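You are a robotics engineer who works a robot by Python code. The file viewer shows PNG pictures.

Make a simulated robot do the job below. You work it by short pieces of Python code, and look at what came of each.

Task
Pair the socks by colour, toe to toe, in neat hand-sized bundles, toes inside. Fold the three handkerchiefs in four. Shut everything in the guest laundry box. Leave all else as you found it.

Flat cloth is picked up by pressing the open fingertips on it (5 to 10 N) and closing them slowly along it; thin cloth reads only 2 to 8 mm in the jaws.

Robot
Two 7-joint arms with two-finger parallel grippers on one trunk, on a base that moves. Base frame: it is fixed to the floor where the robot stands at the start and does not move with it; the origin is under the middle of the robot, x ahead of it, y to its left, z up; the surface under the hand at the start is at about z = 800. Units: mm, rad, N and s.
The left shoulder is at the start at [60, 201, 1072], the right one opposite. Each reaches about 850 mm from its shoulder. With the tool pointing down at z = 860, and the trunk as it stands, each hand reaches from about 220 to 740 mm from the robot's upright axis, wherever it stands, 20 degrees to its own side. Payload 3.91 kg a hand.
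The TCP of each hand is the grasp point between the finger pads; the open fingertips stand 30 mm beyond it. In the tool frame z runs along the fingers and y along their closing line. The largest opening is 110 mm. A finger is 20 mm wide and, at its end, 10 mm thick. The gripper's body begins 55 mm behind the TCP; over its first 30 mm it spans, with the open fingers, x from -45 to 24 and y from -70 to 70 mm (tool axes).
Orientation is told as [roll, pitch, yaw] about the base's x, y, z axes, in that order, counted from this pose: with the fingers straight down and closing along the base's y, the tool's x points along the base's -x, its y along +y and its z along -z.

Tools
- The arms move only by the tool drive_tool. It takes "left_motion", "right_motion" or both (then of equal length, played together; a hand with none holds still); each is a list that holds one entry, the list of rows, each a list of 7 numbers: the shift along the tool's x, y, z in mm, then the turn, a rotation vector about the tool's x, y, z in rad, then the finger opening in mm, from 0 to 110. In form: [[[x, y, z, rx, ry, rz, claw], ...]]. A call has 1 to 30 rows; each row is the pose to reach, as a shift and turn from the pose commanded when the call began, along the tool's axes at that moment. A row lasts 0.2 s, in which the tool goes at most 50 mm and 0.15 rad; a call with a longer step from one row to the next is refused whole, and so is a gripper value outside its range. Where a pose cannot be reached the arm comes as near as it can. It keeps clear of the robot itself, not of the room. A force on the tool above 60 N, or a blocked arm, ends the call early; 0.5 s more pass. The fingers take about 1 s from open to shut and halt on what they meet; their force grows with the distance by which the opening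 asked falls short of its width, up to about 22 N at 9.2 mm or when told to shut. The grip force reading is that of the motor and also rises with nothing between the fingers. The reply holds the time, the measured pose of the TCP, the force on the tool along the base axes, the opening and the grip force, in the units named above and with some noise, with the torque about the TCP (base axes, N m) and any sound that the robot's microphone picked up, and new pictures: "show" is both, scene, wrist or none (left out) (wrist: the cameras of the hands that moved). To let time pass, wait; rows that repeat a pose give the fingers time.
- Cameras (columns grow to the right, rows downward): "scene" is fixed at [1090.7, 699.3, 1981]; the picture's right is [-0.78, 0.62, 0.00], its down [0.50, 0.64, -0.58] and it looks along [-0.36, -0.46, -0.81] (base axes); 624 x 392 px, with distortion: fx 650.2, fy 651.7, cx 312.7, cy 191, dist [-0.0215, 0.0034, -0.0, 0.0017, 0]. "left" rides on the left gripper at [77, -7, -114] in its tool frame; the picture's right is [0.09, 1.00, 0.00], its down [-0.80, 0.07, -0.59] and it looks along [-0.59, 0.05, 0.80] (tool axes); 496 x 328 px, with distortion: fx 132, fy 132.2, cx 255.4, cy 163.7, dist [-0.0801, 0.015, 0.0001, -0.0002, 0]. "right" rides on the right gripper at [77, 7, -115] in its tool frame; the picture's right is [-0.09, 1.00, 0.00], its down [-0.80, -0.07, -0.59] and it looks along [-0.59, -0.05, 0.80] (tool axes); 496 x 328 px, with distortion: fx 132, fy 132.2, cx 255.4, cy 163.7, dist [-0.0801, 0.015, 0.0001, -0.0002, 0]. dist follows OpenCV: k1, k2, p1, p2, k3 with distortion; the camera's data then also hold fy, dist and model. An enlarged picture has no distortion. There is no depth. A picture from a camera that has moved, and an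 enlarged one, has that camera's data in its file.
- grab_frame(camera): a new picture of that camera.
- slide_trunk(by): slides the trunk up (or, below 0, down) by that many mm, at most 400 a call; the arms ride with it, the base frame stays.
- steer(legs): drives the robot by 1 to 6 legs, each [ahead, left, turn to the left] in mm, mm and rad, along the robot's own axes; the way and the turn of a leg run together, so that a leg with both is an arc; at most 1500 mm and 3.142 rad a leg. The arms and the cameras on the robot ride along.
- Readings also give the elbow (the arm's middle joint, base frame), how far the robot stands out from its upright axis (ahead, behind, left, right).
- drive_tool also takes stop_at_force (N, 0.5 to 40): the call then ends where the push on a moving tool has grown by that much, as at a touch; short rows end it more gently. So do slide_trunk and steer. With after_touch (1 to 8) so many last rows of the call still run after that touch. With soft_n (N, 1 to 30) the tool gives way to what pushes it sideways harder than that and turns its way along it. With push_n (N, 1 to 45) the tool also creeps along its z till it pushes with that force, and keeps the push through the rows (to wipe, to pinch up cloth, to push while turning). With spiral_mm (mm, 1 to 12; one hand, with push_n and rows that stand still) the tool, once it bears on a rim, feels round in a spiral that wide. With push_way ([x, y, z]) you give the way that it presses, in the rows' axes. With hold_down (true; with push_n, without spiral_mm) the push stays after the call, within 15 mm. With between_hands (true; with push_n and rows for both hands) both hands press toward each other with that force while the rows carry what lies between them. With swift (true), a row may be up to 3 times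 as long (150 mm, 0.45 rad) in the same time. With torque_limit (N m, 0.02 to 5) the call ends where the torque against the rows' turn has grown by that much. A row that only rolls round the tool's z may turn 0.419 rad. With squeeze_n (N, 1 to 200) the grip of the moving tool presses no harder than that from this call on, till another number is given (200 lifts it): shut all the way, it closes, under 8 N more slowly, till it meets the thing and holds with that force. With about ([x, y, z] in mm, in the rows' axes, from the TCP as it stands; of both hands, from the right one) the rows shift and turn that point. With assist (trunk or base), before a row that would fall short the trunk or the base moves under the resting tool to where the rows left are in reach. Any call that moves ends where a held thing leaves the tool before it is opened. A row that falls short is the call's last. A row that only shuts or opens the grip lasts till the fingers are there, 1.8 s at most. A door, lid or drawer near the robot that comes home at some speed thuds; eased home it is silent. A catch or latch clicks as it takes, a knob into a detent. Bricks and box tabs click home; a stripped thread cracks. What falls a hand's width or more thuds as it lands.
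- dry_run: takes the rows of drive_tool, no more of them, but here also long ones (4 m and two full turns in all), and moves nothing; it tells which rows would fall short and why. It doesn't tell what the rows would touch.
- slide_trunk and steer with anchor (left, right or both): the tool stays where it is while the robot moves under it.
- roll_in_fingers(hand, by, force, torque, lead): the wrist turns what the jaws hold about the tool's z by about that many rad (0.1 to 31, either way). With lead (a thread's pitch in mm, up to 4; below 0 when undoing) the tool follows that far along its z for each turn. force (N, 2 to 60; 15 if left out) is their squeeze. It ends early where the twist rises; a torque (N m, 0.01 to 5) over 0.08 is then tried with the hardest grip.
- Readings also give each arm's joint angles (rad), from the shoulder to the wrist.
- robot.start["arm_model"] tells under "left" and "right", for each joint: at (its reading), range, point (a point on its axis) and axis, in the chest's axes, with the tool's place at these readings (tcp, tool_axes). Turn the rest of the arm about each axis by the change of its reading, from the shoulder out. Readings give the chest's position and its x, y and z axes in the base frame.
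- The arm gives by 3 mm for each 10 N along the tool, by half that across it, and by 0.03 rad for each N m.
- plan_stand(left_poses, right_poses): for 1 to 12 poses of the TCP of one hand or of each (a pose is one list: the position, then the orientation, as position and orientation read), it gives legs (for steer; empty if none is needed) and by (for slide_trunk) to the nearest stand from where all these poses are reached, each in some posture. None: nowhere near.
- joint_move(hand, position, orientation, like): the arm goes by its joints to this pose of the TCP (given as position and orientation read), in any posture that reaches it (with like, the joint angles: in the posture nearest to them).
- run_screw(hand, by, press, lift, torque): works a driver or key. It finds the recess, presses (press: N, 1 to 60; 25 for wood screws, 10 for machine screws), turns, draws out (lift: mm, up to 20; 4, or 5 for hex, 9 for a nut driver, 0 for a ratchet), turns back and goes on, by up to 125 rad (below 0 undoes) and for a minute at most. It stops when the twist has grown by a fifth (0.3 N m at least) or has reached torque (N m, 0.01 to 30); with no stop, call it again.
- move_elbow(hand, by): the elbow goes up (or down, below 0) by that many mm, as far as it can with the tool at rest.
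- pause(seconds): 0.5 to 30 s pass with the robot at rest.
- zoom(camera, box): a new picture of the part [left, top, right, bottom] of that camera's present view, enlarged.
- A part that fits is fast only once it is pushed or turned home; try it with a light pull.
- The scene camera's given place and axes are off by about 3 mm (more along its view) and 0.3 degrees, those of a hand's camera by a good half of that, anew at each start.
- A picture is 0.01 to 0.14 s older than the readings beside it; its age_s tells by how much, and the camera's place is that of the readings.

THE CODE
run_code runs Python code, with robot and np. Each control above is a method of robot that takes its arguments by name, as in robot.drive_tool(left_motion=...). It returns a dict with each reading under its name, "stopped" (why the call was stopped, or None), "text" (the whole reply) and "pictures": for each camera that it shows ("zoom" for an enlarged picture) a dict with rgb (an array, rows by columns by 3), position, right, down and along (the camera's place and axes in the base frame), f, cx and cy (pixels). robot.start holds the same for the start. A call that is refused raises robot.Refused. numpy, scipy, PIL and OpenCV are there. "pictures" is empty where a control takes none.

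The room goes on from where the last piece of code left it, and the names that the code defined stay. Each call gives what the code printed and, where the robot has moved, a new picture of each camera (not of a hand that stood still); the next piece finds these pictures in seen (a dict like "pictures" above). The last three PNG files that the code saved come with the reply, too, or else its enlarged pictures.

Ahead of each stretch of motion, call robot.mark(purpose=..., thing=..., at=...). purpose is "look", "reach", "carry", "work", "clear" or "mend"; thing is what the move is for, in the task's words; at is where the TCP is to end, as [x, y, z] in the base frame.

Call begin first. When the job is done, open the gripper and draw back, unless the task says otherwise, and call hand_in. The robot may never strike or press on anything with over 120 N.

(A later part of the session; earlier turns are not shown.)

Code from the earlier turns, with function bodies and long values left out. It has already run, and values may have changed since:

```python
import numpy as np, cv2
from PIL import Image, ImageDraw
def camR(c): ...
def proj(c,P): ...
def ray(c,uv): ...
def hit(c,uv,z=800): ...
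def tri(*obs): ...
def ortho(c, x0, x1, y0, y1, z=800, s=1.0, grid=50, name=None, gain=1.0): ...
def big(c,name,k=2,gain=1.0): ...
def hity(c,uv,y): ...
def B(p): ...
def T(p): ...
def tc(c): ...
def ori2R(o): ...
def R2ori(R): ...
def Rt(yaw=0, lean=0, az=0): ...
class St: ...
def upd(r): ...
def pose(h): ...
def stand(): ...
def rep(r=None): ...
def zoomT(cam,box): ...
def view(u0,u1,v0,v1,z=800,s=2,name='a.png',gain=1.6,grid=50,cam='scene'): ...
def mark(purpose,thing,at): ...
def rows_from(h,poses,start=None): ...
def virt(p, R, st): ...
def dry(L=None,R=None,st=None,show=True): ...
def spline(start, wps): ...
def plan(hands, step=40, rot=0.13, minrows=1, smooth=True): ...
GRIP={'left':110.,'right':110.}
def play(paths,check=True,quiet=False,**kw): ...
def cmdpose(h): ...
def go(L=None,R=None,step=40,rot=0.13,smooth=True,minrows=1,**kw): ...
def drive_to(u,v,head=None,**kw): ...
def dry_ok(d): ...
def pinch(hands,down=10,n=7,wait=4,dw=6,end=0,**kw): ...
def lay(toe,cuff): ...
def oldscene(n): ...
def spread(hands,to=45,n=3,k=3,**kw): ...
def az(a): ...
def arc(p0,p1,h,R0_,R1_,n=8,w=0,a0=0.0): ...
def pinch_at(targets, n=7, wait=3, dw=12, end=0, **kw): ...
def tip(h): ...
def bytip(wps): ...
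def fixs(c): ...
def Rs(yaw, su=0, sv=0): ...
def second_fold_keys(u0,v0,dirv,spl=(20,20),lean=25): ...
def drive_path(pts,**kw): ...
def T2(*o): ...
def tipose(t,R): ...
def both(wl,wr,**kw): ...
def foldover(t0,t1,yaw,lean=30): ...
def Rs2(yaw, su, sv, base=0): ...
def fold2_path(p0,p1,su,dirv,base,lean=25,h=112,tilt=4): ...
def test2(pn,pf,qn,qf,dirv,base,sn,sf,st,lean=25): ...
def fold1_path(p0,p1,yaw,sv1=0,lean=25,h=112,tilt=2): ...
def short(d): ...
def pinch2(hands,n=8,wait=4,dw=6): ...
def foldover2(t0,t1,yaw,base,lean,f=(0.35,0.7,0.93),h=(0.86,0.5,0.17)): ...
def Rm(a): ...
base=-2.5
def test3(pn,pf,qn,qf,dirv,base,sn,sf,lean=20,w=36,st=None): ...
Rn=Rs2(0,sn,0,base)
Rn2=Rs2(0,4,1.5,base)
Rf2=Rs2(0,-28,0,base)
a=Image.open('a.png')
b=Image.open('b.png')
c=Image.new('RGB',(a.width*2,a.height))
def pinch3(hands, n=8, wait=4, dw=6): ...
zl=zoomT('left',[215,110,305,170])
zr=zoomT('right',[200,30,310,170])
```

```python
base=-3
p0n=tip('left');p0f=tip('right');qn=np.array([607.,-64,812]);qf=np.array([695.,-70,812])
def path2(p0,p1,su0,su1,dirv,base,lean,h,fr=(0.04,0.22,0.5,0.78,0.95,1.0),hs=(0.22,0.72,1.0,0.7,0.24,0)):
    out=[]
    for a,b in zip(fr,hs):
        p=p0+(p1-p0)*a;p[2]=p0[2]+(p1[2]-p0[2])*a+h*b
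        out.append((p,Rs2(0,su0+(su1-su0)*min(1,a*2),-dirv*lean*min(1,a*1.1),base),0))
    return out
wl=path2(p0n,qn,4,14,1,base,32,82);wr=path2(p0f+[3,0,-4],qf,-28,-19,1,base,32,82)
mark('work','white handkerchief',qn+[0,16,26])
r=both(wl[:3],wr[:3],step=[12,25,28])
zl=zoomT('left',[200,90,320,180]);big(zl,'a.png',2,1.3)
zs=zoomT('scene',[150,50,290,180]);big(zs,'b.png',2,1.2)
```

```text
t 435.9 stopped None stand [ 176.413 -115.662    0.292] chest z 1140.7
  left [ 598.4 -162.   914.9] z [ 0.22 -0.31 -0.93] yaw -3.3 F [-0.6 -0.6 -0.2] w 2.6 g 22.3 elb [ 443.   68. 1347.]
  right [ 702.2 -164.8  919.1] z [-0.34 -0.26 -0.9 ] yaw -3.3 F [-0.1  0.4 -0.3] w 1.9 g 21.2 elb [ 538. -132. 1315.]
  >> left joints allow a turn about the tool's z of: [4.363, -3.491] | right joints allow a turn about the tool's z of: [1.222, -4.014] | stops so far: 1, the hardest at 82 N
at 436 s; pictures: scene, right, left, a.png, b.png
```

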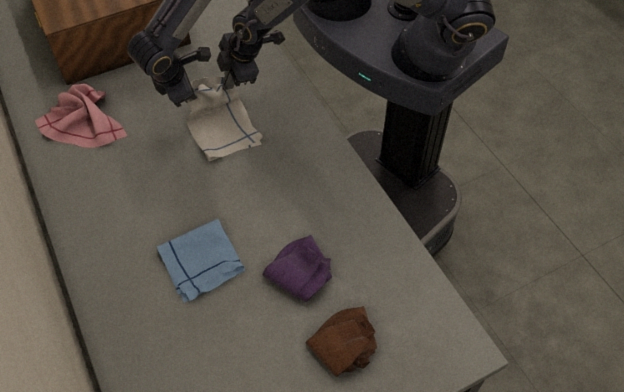

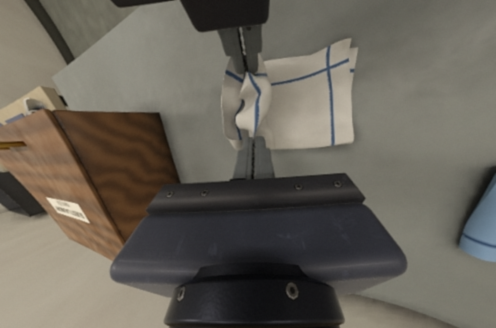

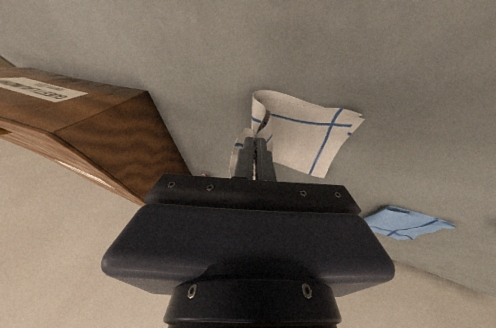

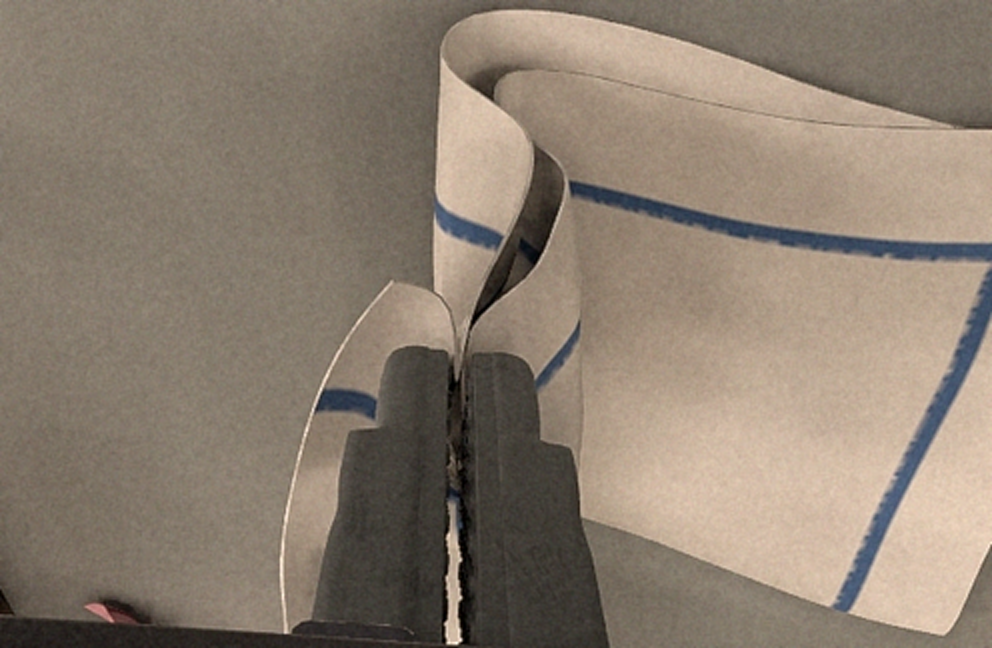

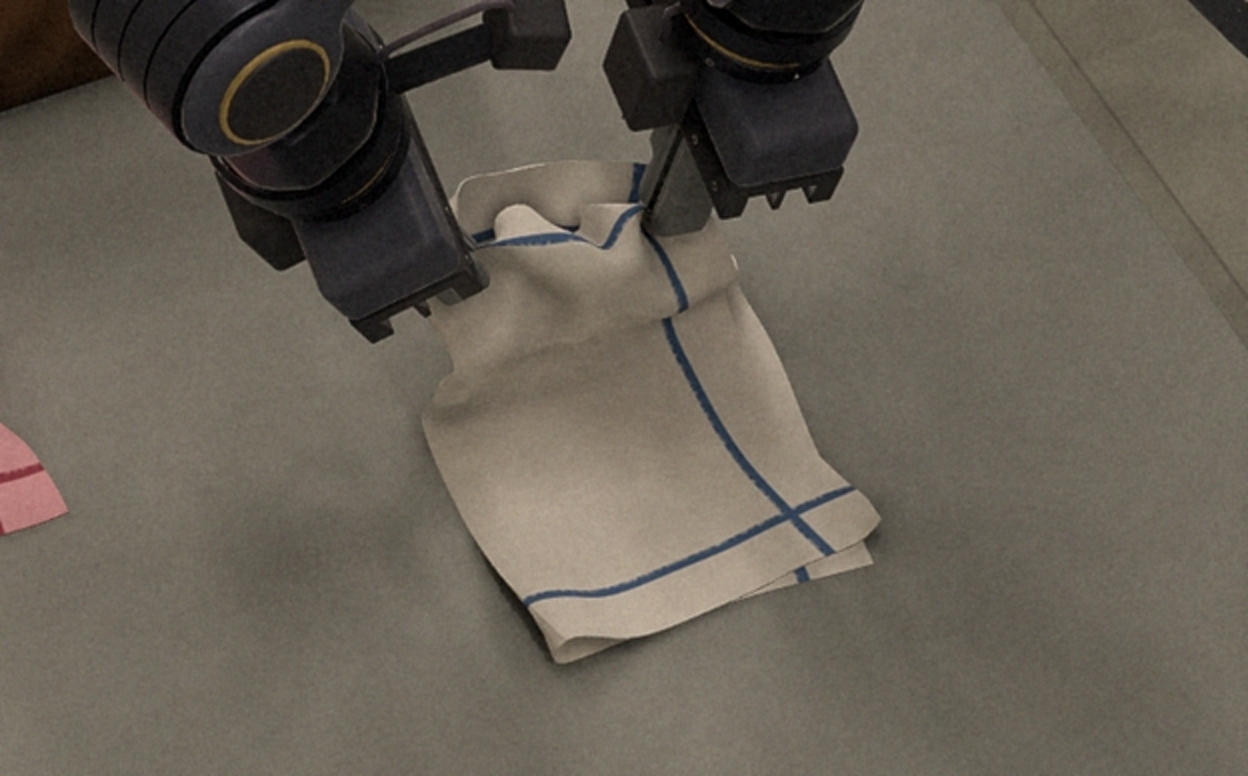

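```python
r=both(wl[3:5],wr[3:5],step=[25,18])
zl=zoomT('left',[200,90,320,190]);big(zl,'a.png',2,1.3)
zr=zoomT('right',[190,40,310,180]);big(zr,'b.png',2,1.1)
view(540,780,-260,40,803,3,'w2.png',1.0);
print(tip('left'),tip('right'))
```

```text
t 438.3 stopped None stand [ 176.413 -115.662    0.292] chest z 1140.6
  left [601.1 -58.4 855.3] z [ 0.22 -0.53 -0.82] yaw -3.1 F [-0.4 -0.4 -0.1] w 2.6 g 22.1 elb [ 463.  229. 1263.]
  right [705.4 -67.2 854.7] z [-0.35 -0.48 -0.8 ] yaw -2.6 F [-0.1  0.4 -0.2] w 1.9 g 22.0 elb [ 539.  -63. 1201.]
  >> left joints allow a turn about the tool's z of: [4.014, -4.363] | right joints allow a turn about the tool's z of: [2.618, -4.014] | stops so far: 1, the hardest at 82 N
[607.61771169 -74.241083   830.69328847] [694.74638143 -81.70113291 830.67286045]
at 438 s; pictures: scene, right, left, a.png, b.png, w2.png
```

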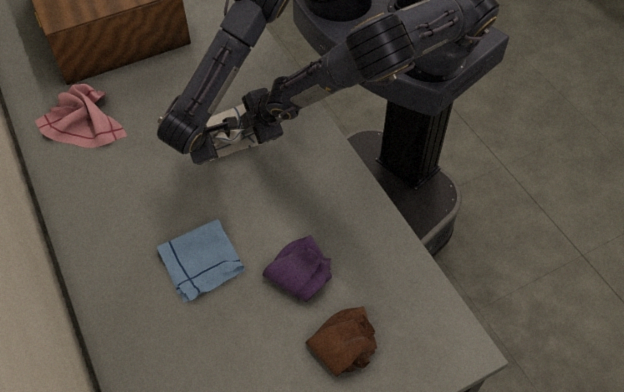

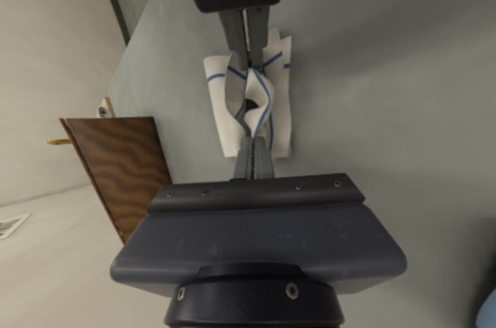

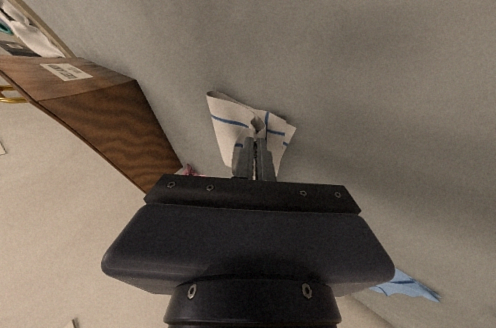

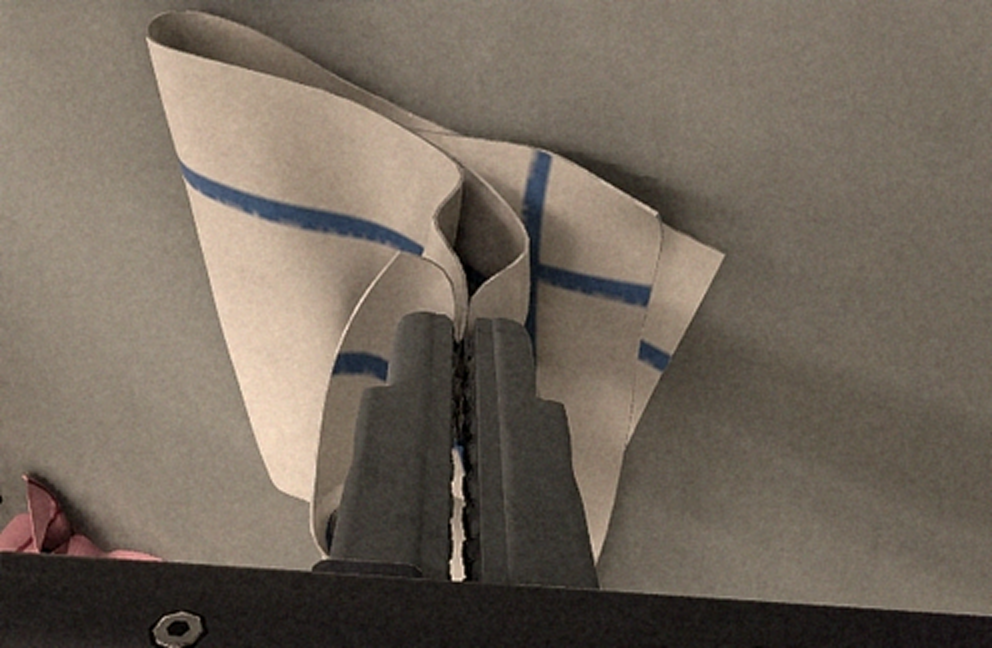

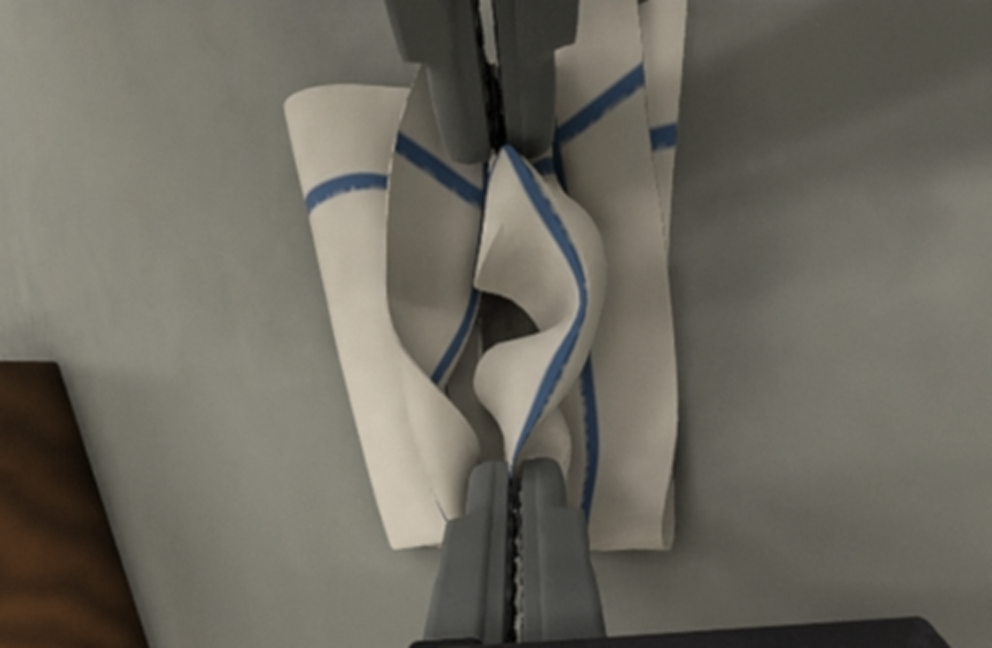

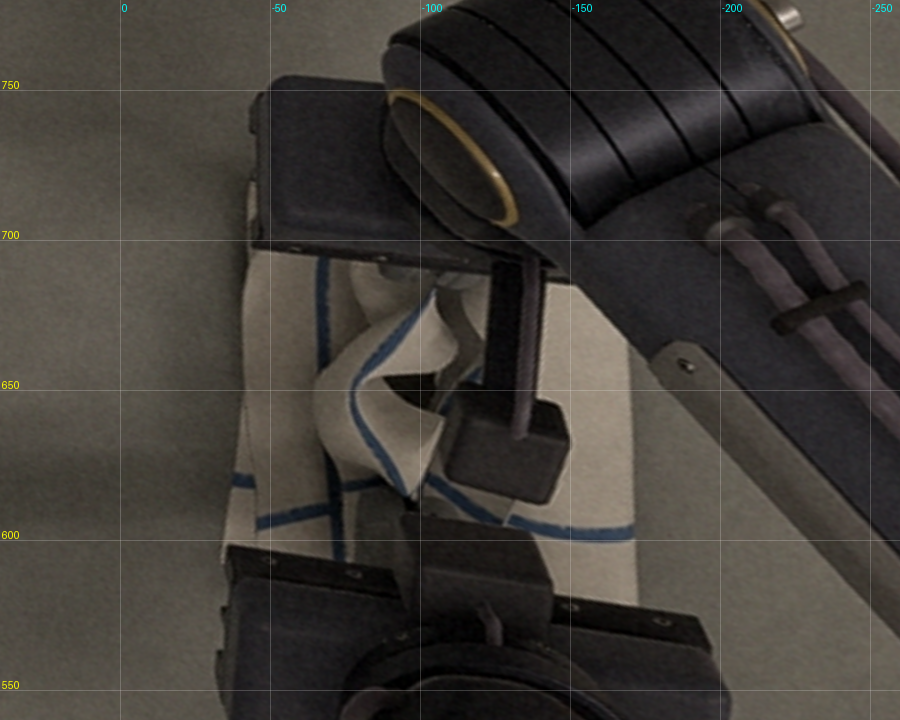

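```python
Rn3=Rs2(0,14,-8,base);Rf3=Rs2(0,-19,-8,base)
qn=np.array([603.,-76,816]);qf=np.array([699.,-82,820])
mark('work','white handkerchief',qn+[0,4,29])
r=both([(qn,Rn3,0)],[(qf,Rf3,0)],step=8,quiet=True)
mark('clear','white handkerchief',qn+[0,0,32])
Rn4=Rs2(0,14,0,base);Rf4=Rs2(0,-19,0,base)
r=both([(qn+[0,-4,4],Rn4,56)],[(qf+[0,-4,4],Rf4,56)],minrows=5)
zl=zoomT('left',[200,90,320,190]);big(zl,'a.png',2,1.3)
zr=zoomT('right',[190,40,320,180]);big(zr,'b.png',2,1.1)
view(540,780,-260,40,803,3,'w2.png',1.0);
```

```text
t 442.0 stopped None stand [ 176.413 -115.662    0.292] chest z 1140.3
  left [595.4 -79.9 848.6] z [ 0.24 -0.01 -0.97] yaw -3.2 F [-0.4  0.  -0.2] w 56.3 g 0.1 elb [4.390e+02 1.000e+00 1.332e+03]
  right [708.8 -86.5 852.3] z [-0.32  0.01 -0.95] yaw -2.9 F [-0.3  0.3 -0.1] w 55.8 g 0.1 elb [ 566. -142. 1277.]
  >> left joints allow a turn about the tool's z of: [4.363, -3.491] | right joints allow a turn about the tool's z of: [1.396, -3.84] | stops so far: 1, the hardest at 82 N
at 442 s; pictures: scene, right, left, a.png, b.png, w2.png
```

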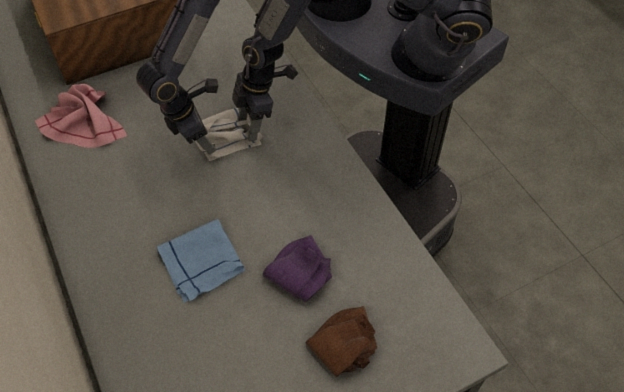

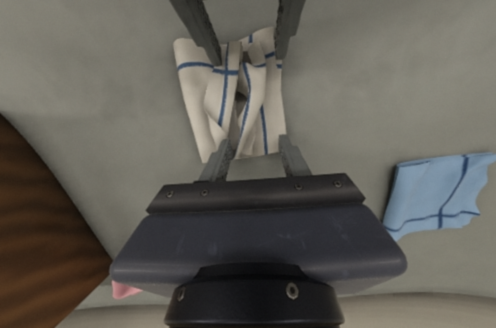

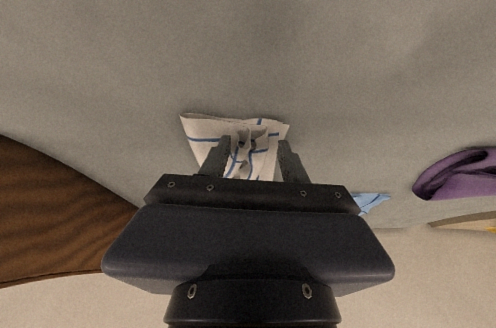

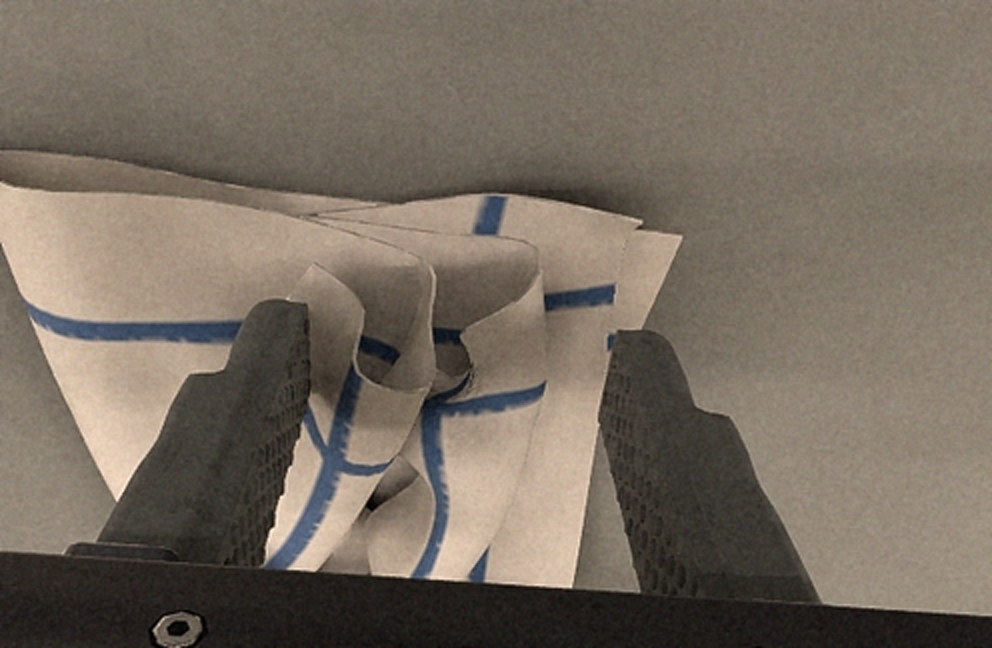

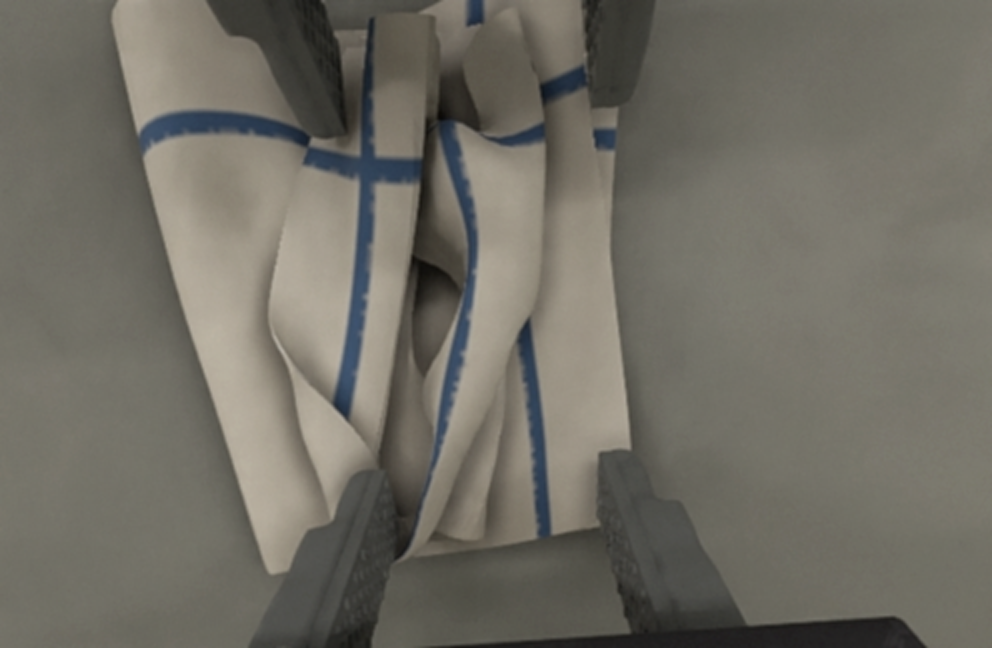

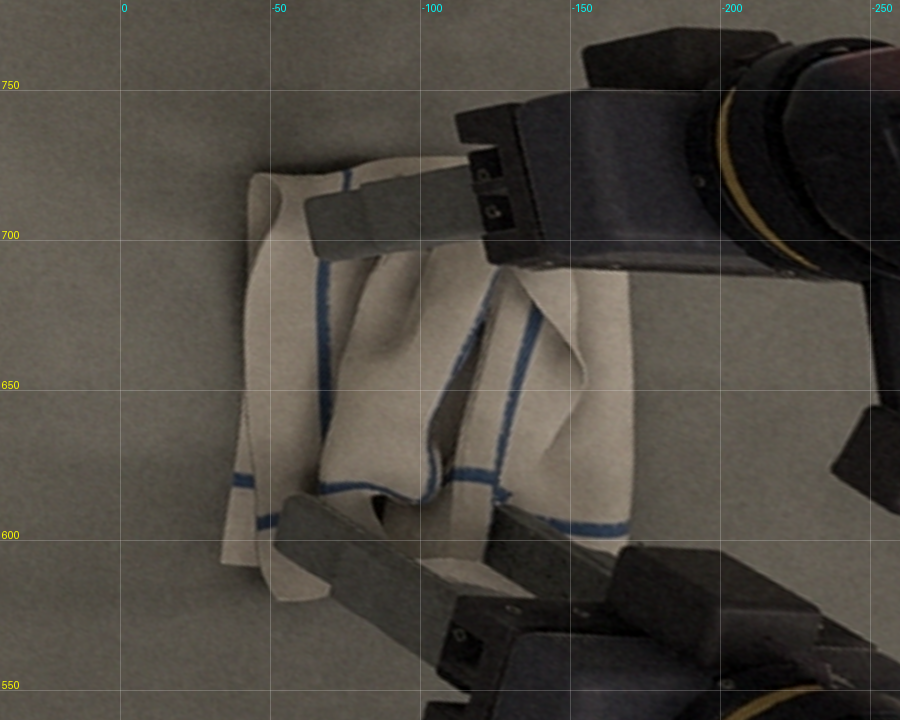

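```python
def t2(*o): 
    P,e=tri(*[(c,np.array(p)/2) for c,p in o]);return P.round(1),e
for nm,a,b in (('outer cross',(337,463),(367,168)),('outer stripe at near edge',(357,368),(372,18)),('inner cross',(430,412),(447,128)),('inner stripe fwd',(545,387),(543,132)),('stripe over loop',(28,312),(140,150)),('2nd layer stripe end',(615,293),(585,77)),('outer stripe fwd',(392,463),(421,171))):
    print(nm,t2((zl,a),(zr,b)))
zs=zoomT('scene',[180,100,270,170]);big(zs,'c.png',2,1.2)
zr2=zoomT('right',[195,90,295,180]);big(zr2,'d.png',2,1.1)
```

```text
outer cross (array([ 619.2, -105. ,  833.3]), array([0.1, 0.1]))
outer stripe at near edge (array([592.7, -98.6, 834. ]), array([0.3, 0.3]))
inner cross (array([611.3, -86.2, 825.9]), array([0.2, 0.2]))
inner stripe fwd (array([612.1, -63. , 816.8]), array([0.1, 0.1]))
stripe over loop (array([ 599.8, -166.4,  813.4]), array([0.3, 0.3]))
2nd layer stripe end (array([597.2, -49.7, 804.3]), array([0., 0.]))
outer stripe fwd (array([620.9, -93.5, 831.3]), array([0.5, 0.5]))
at 442 s; pictures: c.png, d.png
```

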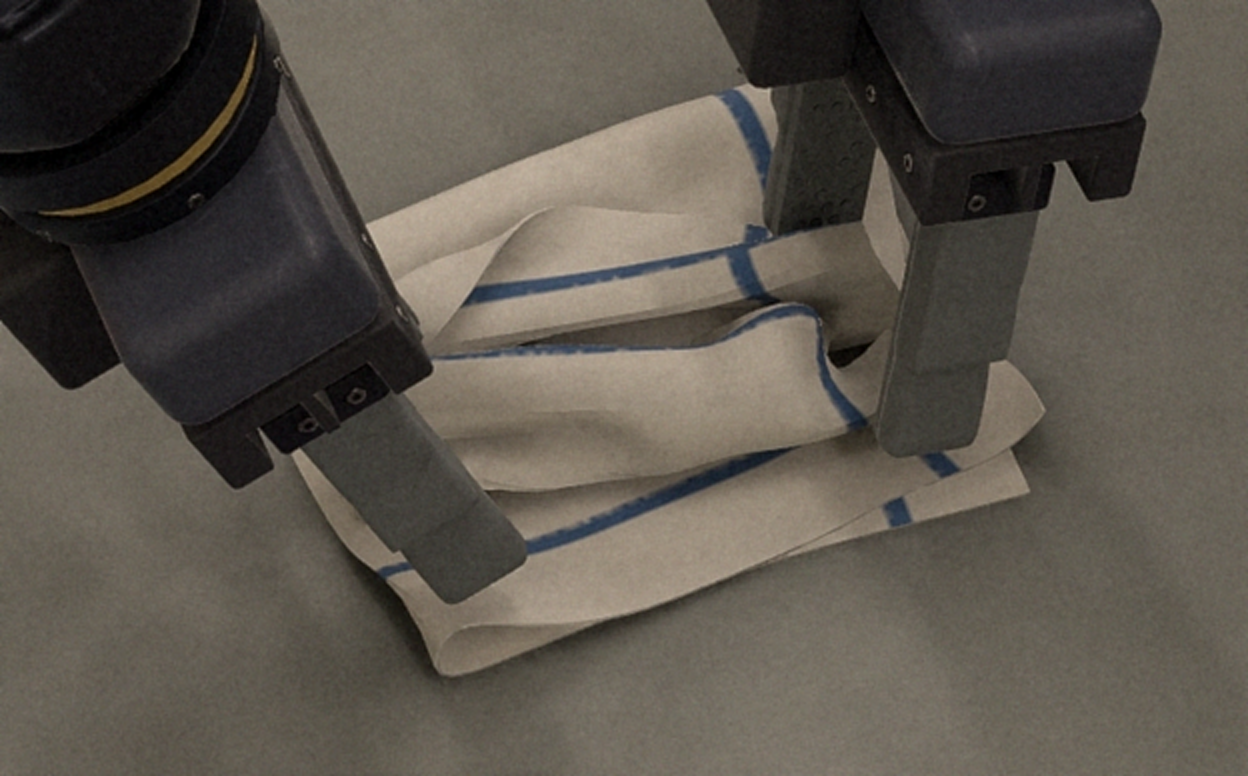

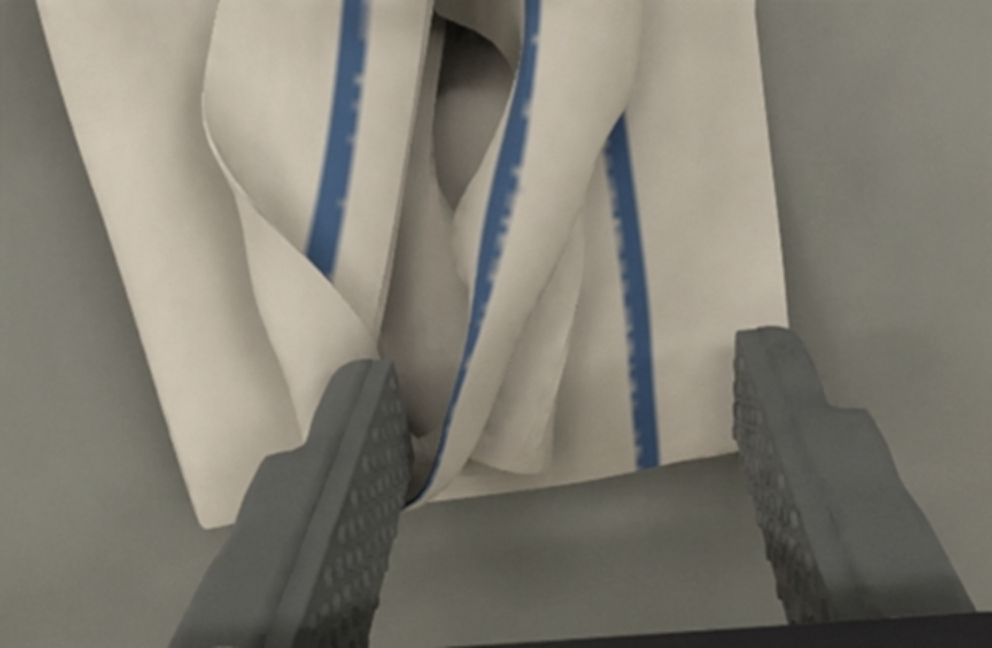

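```python
Sn=Rs2(0,20,15,base);Sf=Rs2(0,-23,15,base)
mark('work','white handkerchief',[600,-45,845])
tn=tip('left');tf=tip('right')
wl=[(tn+[-3,0,28],Rn4,50),(np.array([608.,-118,858]),Sn,15),(np.array([612.,-148,842]),Sn,0),(np.array([612.,-146,824]),Sn,0)]
wr=[(tf+[3,0,30],Rf4,50),(np.array([688.,-122,862]),Sf,15),(np.array([680.,-150,846]),Sf,0),(np.array([680.,-148,826]),Sf,0)]
r=both(wl,wr,step=[18,22,15,10])
zl=zoomT('left',[200,90,320,190]);big(zl,'a.png',2,1.3)
zr=zoomT('right',[210,40,340,180]);big(zr,'b.png',2,1.1)
zs=zoomT('scene',[180,100,270,170]);big(zs,'c.png',2,1.2)
```

```text
t 444.8 stopped None stand [ 176.432 -115.76     0.292] chest z 1140.3
  left [ 601.5 -152.1  852. ] z [ 0.35  0.22 -0.91] yaw -3.0 F [-0.2  0.2 -0.4] w 0.0 g 16.9 elb [ 393. -104. 1306.]
  right [ 691.  -155.6  852.8] z [-0.38  0.26 -0.89] yaw -3.0 F [-0.3  0.3 -0.2] w 0.0 g 17.2 elb [ 592. -234. 1293.]
  >> left joints allow a turn about the tool's z of: [4.538, -2.094] | right joints allow a turn about the tool's z of: [1.222, -3.84] | stops so far: 1, the hardest at 82 N
at 445 s; pictures: scene, right, left, a.png, b.png, c.png
```

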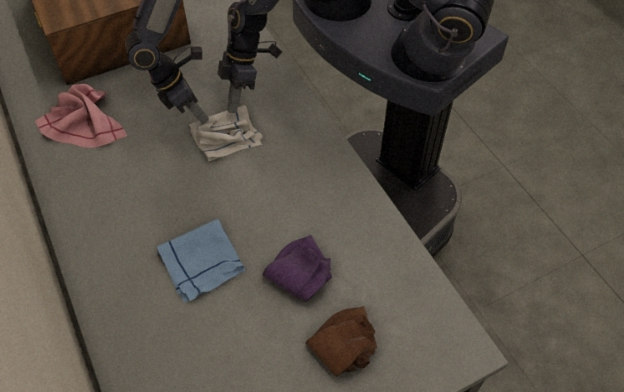

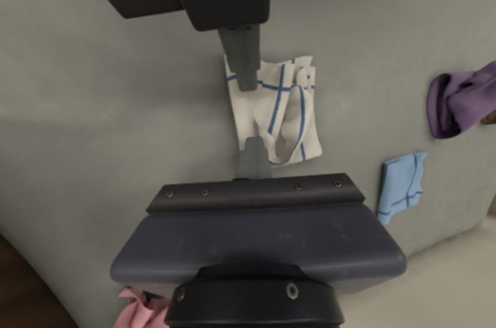

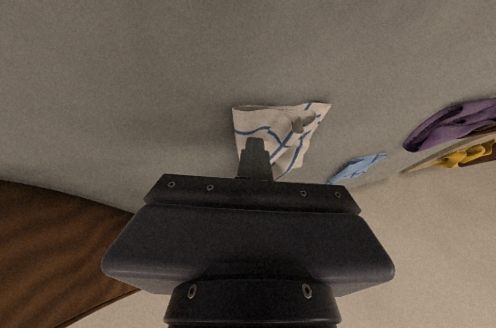

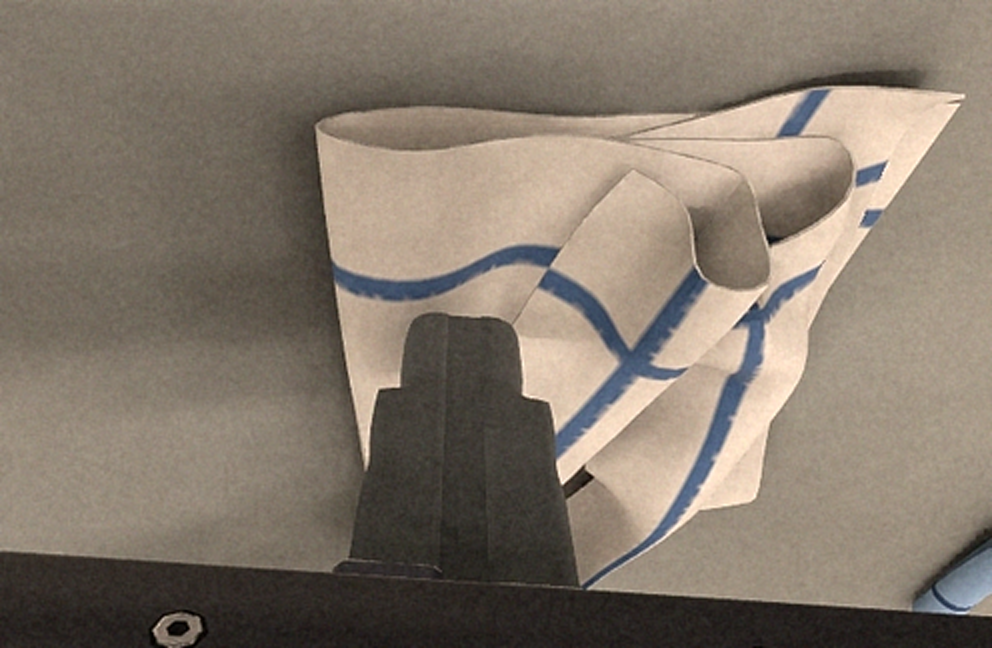

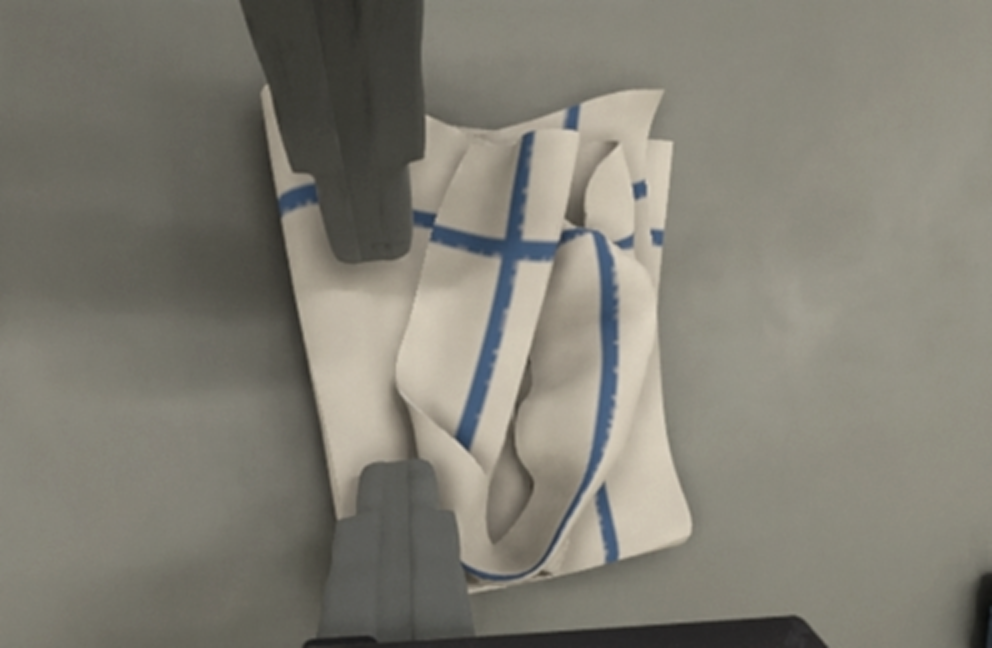

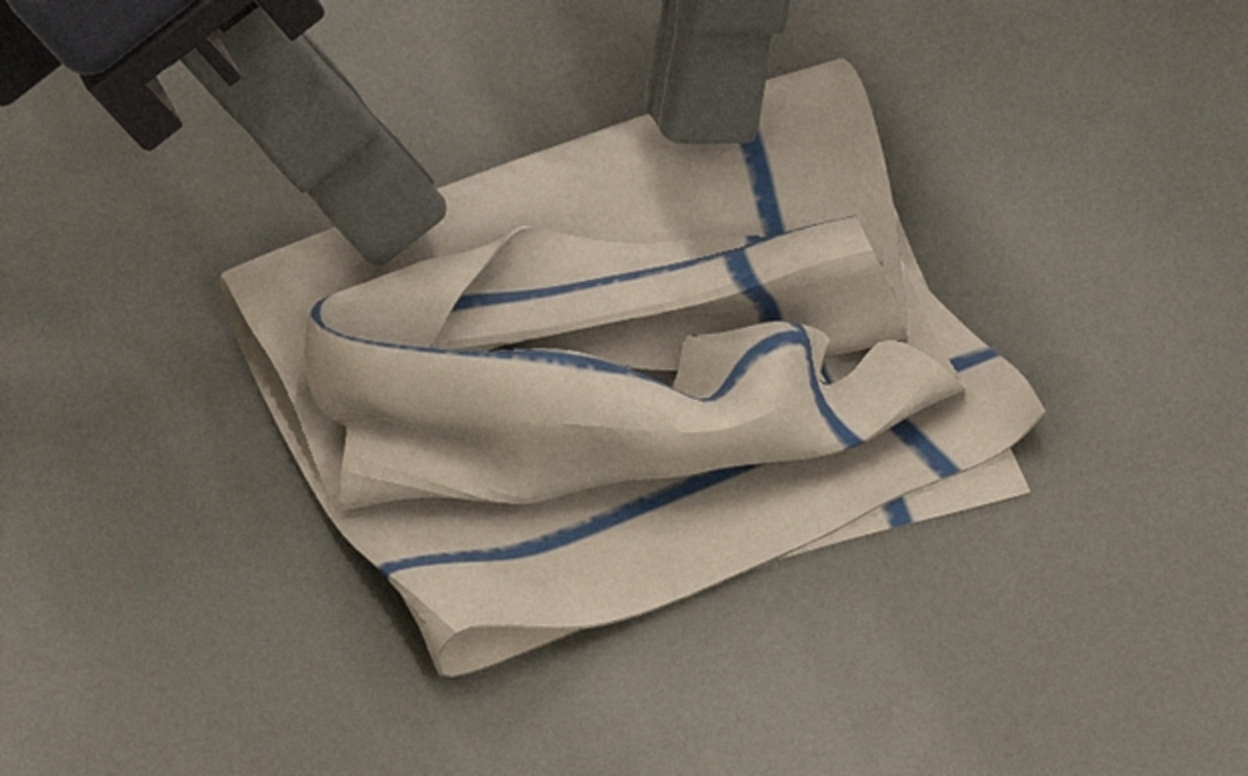

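```python
mark('work','white handkerchief',[600,-45,845])
r=both([(np.array([611.,-120,818]),Sn,0),(np.array([610.,-85,817]),Sn,0)],[(np.array([682.,-122,821]),Sf,0),(np.array([684.,-90,819]),Sf,0)],step=12)
zl=zoomT('left',[200,90,320,190]);big(zl,'a.png',2,1.3)
zr=zoomT('right',[190,50,320,190]);big(zr,'b.png',2,1.1)
zs=zoomT('scene',[185,105,275,175]);big(zs,'c.png',2,1.2)
```

```text
t 446.5 stopped None stand [ 176.432 -115.76     0.292] chest z 1140.3
  left [599.1 -91.3 843.8] z [ 0.35  0.22 -0.91] yaw -3.0 F [-0.2  0.1  0.1] w 0.0 g 17.6 elb [ 396.  -95. 1313.]
  right [695.4 -97.6 845.7] z [-0.38  0.26 -0.89] yaw -3.0 F [-0.4  0.1 -0.1] w 0.0 g 17.3 elb [ 591. -203. 1279.]
  >> left joints allow a turn about the tool's z of: [4.538, -2.793] | right joints allow a turn about the tool's z of: [1.571, -3.84] | stops so far: 1, the hardest at 82 N
at 446 s; pictures: scene, right, left, a.png, b.png, c.png
```

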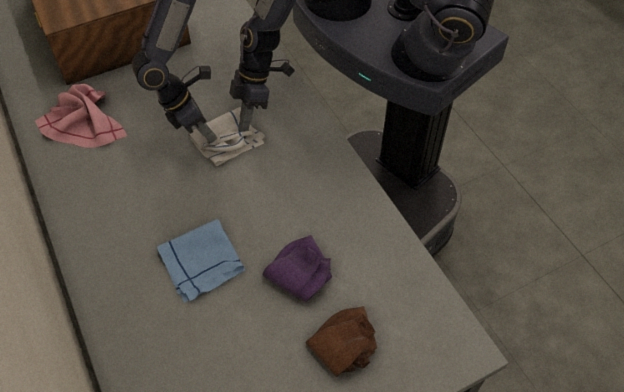

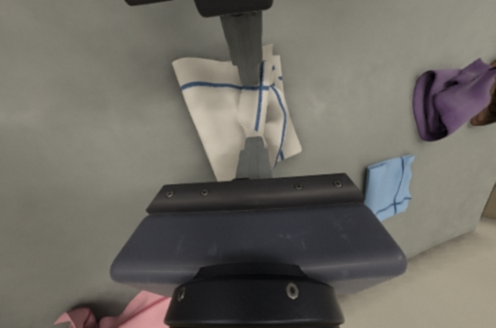

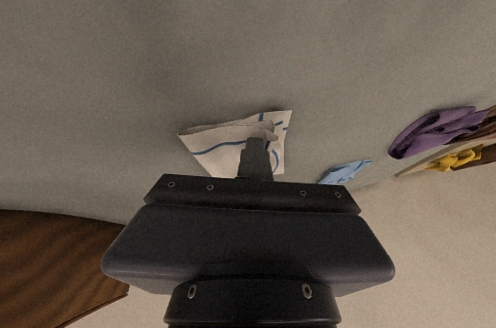

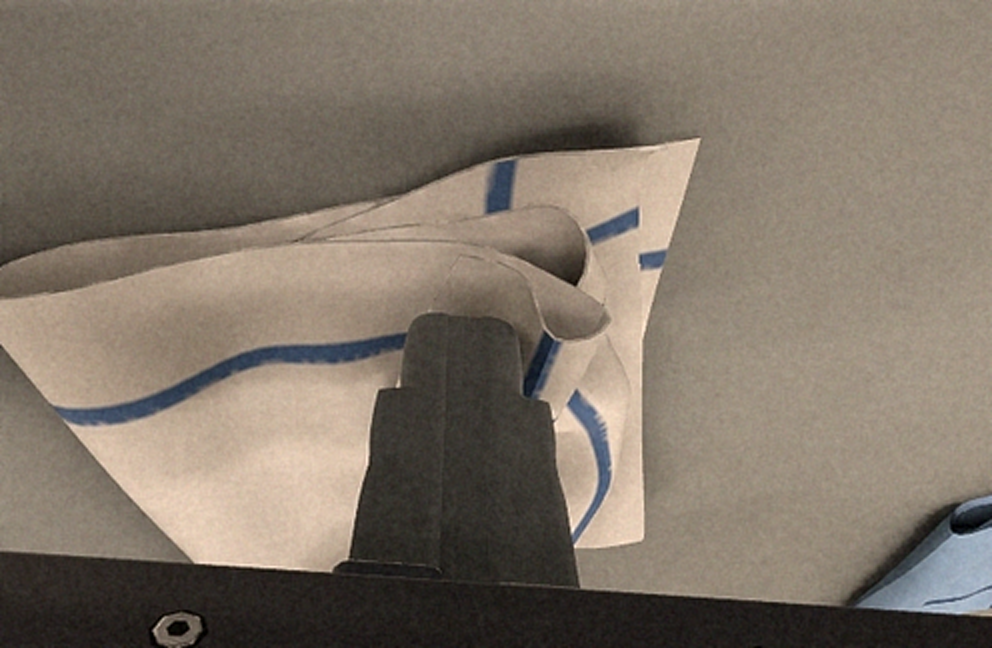

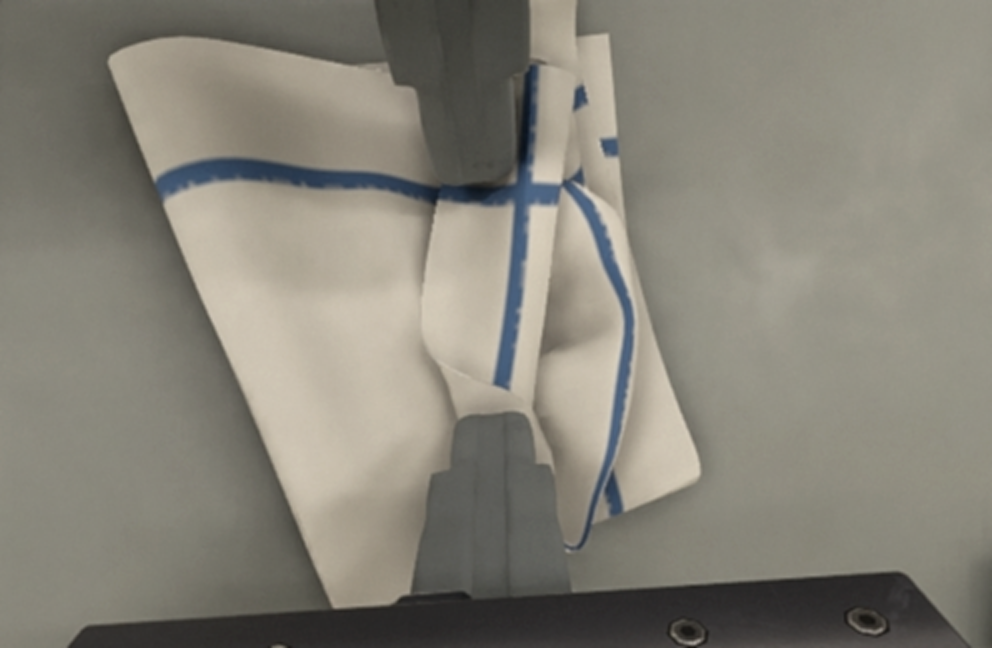

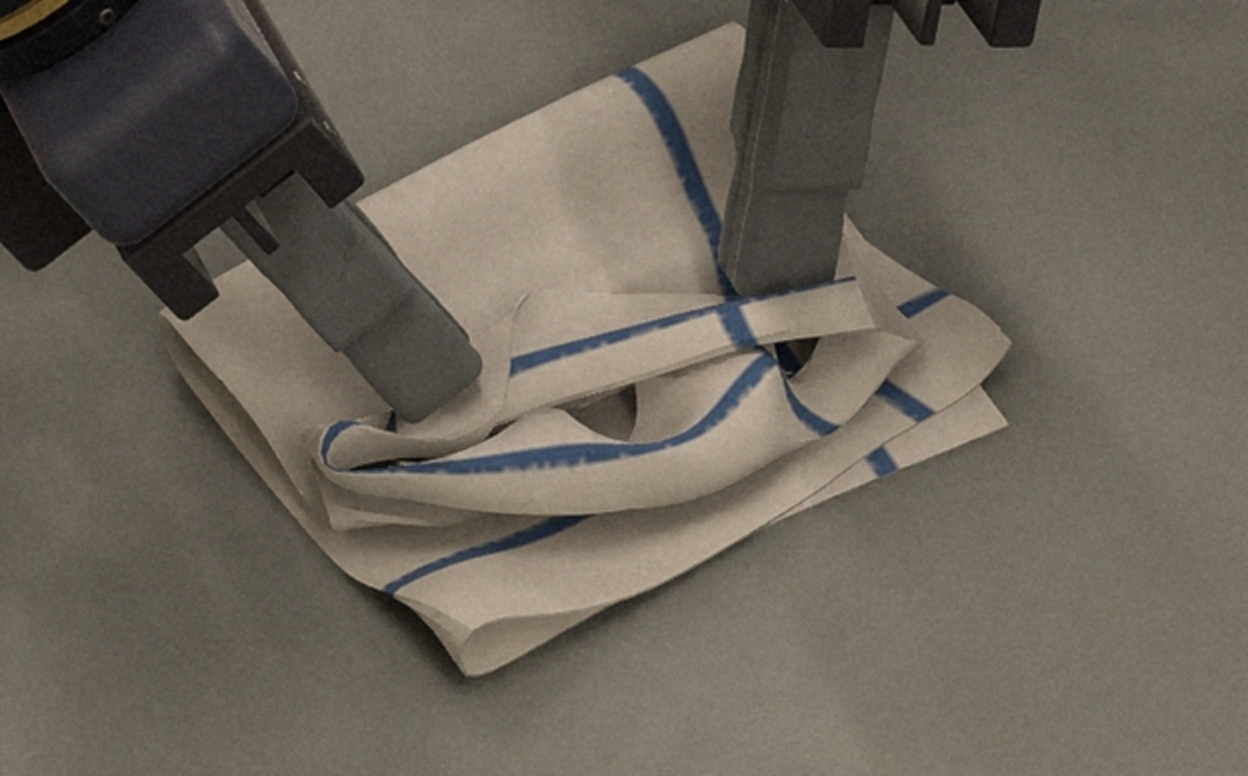

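```python
mark('mend','white handkerchief',[650,-165,900])
wl=[(np.array([606.,-92,845]),Sn,0),(np.array([560.,20,910]),Rs2(0,12,0,0),20)]
wr=[(np.array([686.,-98,848]),Sf,0),(np.array([660.,-160,880]),Rs2(0,-5,6,6),40)]
r=both(wl,wr,step=[14,35])
view(540,780,-260,40,803,3,'w2.png',1.0);
view(540,780,-260,40,808,3,'w1.png',1.0,cam='right');
```

```text
t 448.5 stopped None stand [ 176.432 -115.76     0.292] chest z 1140.9
  left [554.1  20.  940.3] z [ 0.21  0.   -0.98] yaw -0.4 F [-0.2 -0.  -0.2] w 20.0 g 0.1 elb [ 378.  103. 1413.]
  right [ 662.3 -162.4  909.4] z [-0.09  0.1  -0.99] yaw 6.1 F [-0.1  0.3  0. ] w 39.8 g 0.1 elb [ 520. -213. 1381.]
  >> left joints allow a turn about the tool's z of: [4.363, -3.84] | right joints allow a turn about the tool's z of: [3.665, -4.014] | stops so far: 1, the hardest at 82 N
at 449 s; pictures: scene, right, left, w2.png, w1.png
```

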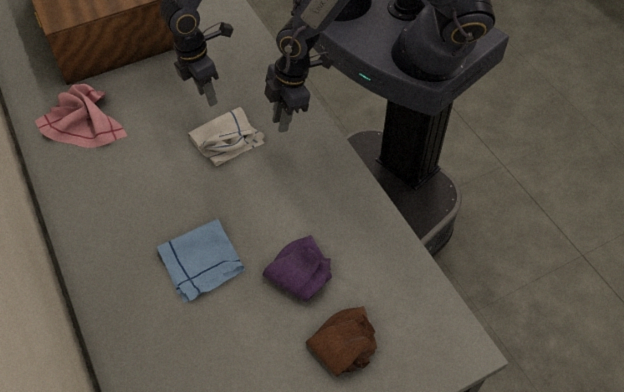

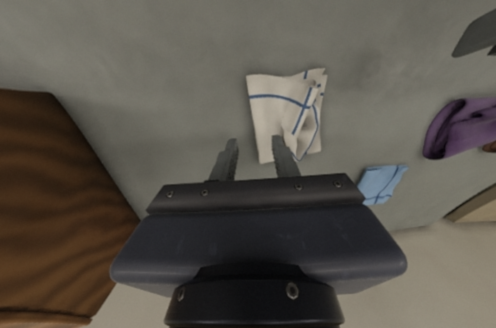

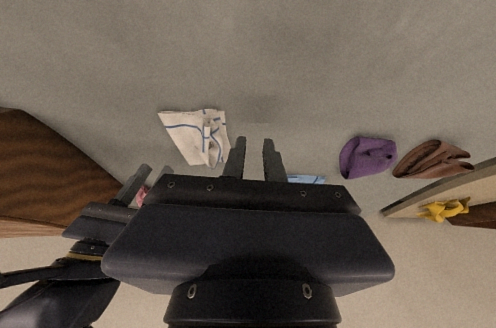

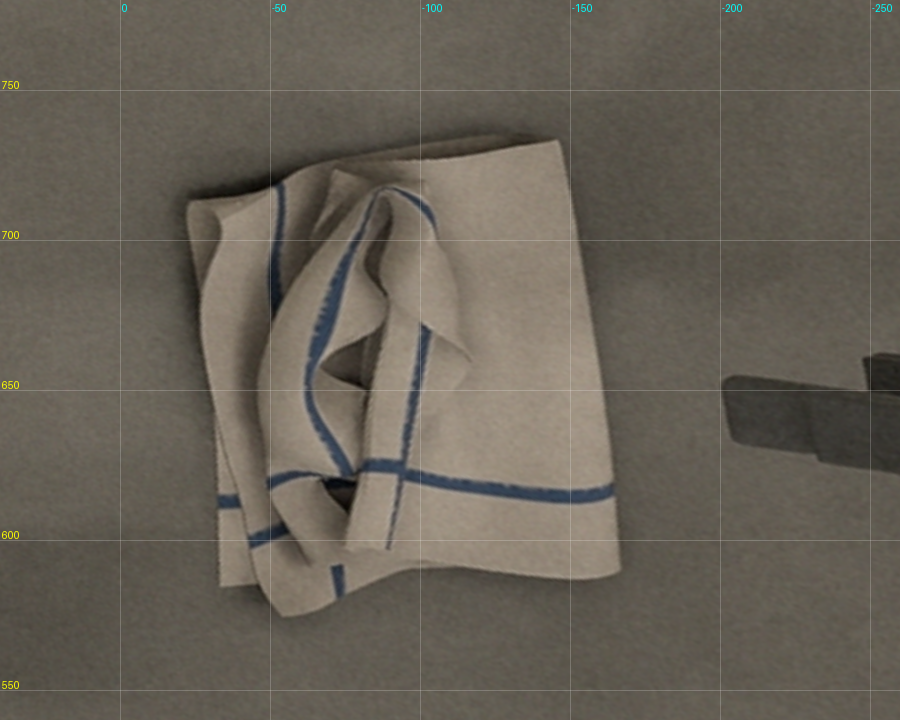

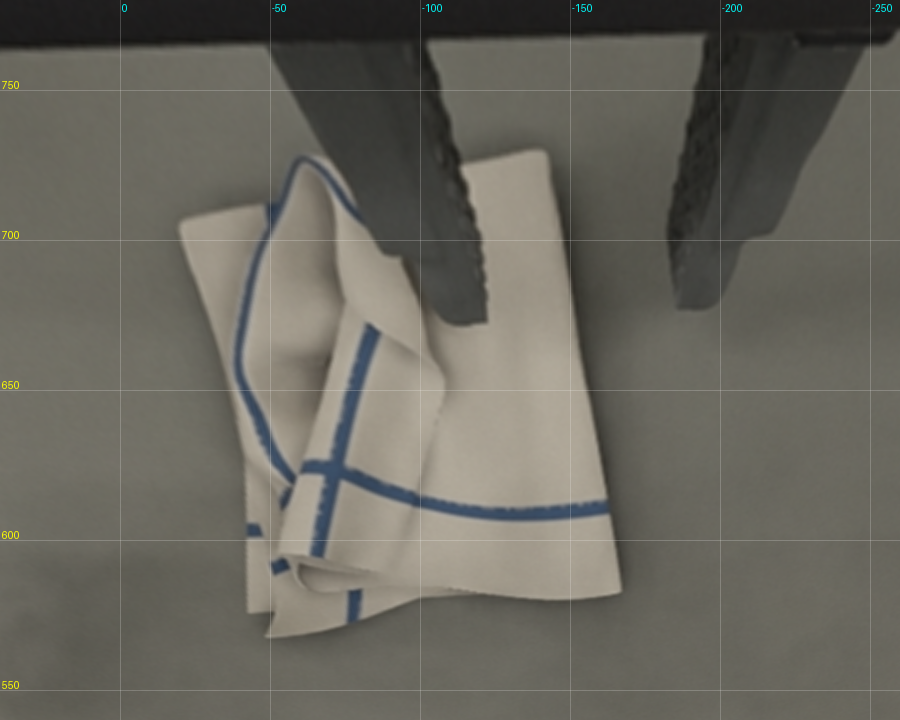

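```python
Rc=Rs2(0,0,3,9.7);pc=np.array([645.,-142.5,804.5])
mark('mend','white handkerchief',pc+[0,0,28])
r=go(R=bytip([(pc+[1,-3,28],Rc,36),(pc,Rc,36)]),step=[25,8],quiet=True)
r=pinch3(['right'],n=6,wait=3,dw=8)
zr=zoomT('right',[200,60,320,180]);big(zr,'b.png',2,1.1)
zl=zoomT('left',[130,90,250,190]);big(zl,'a.png',2,1.3)
```

```text
t 457.6 stopped None stand [ 176.432 -115.76     0.292] chest z 1140.9
  left [553.8  20.2 940.4] z [ 0.21  0.   -0.98] yaw -0.2 F [-0.2 -0.  -0.3] w 20.0 g 0.0 elb [ 378.  103. 1412.]
  right [ 645.8 -144.   831.8] z [-0.01  0.05 -1.  ] yaw 9.7 F [-0.  -0.4  6.9] w 11.4 g 22.4 elb [ 549. -178. 1334.]
  >> right joints allow a turn about the tool's z of: [3.491, -4.189] | stops so far: 1, the hardest at 82 N
at 458 s; pictures: scene, right, b.png, a.png
```

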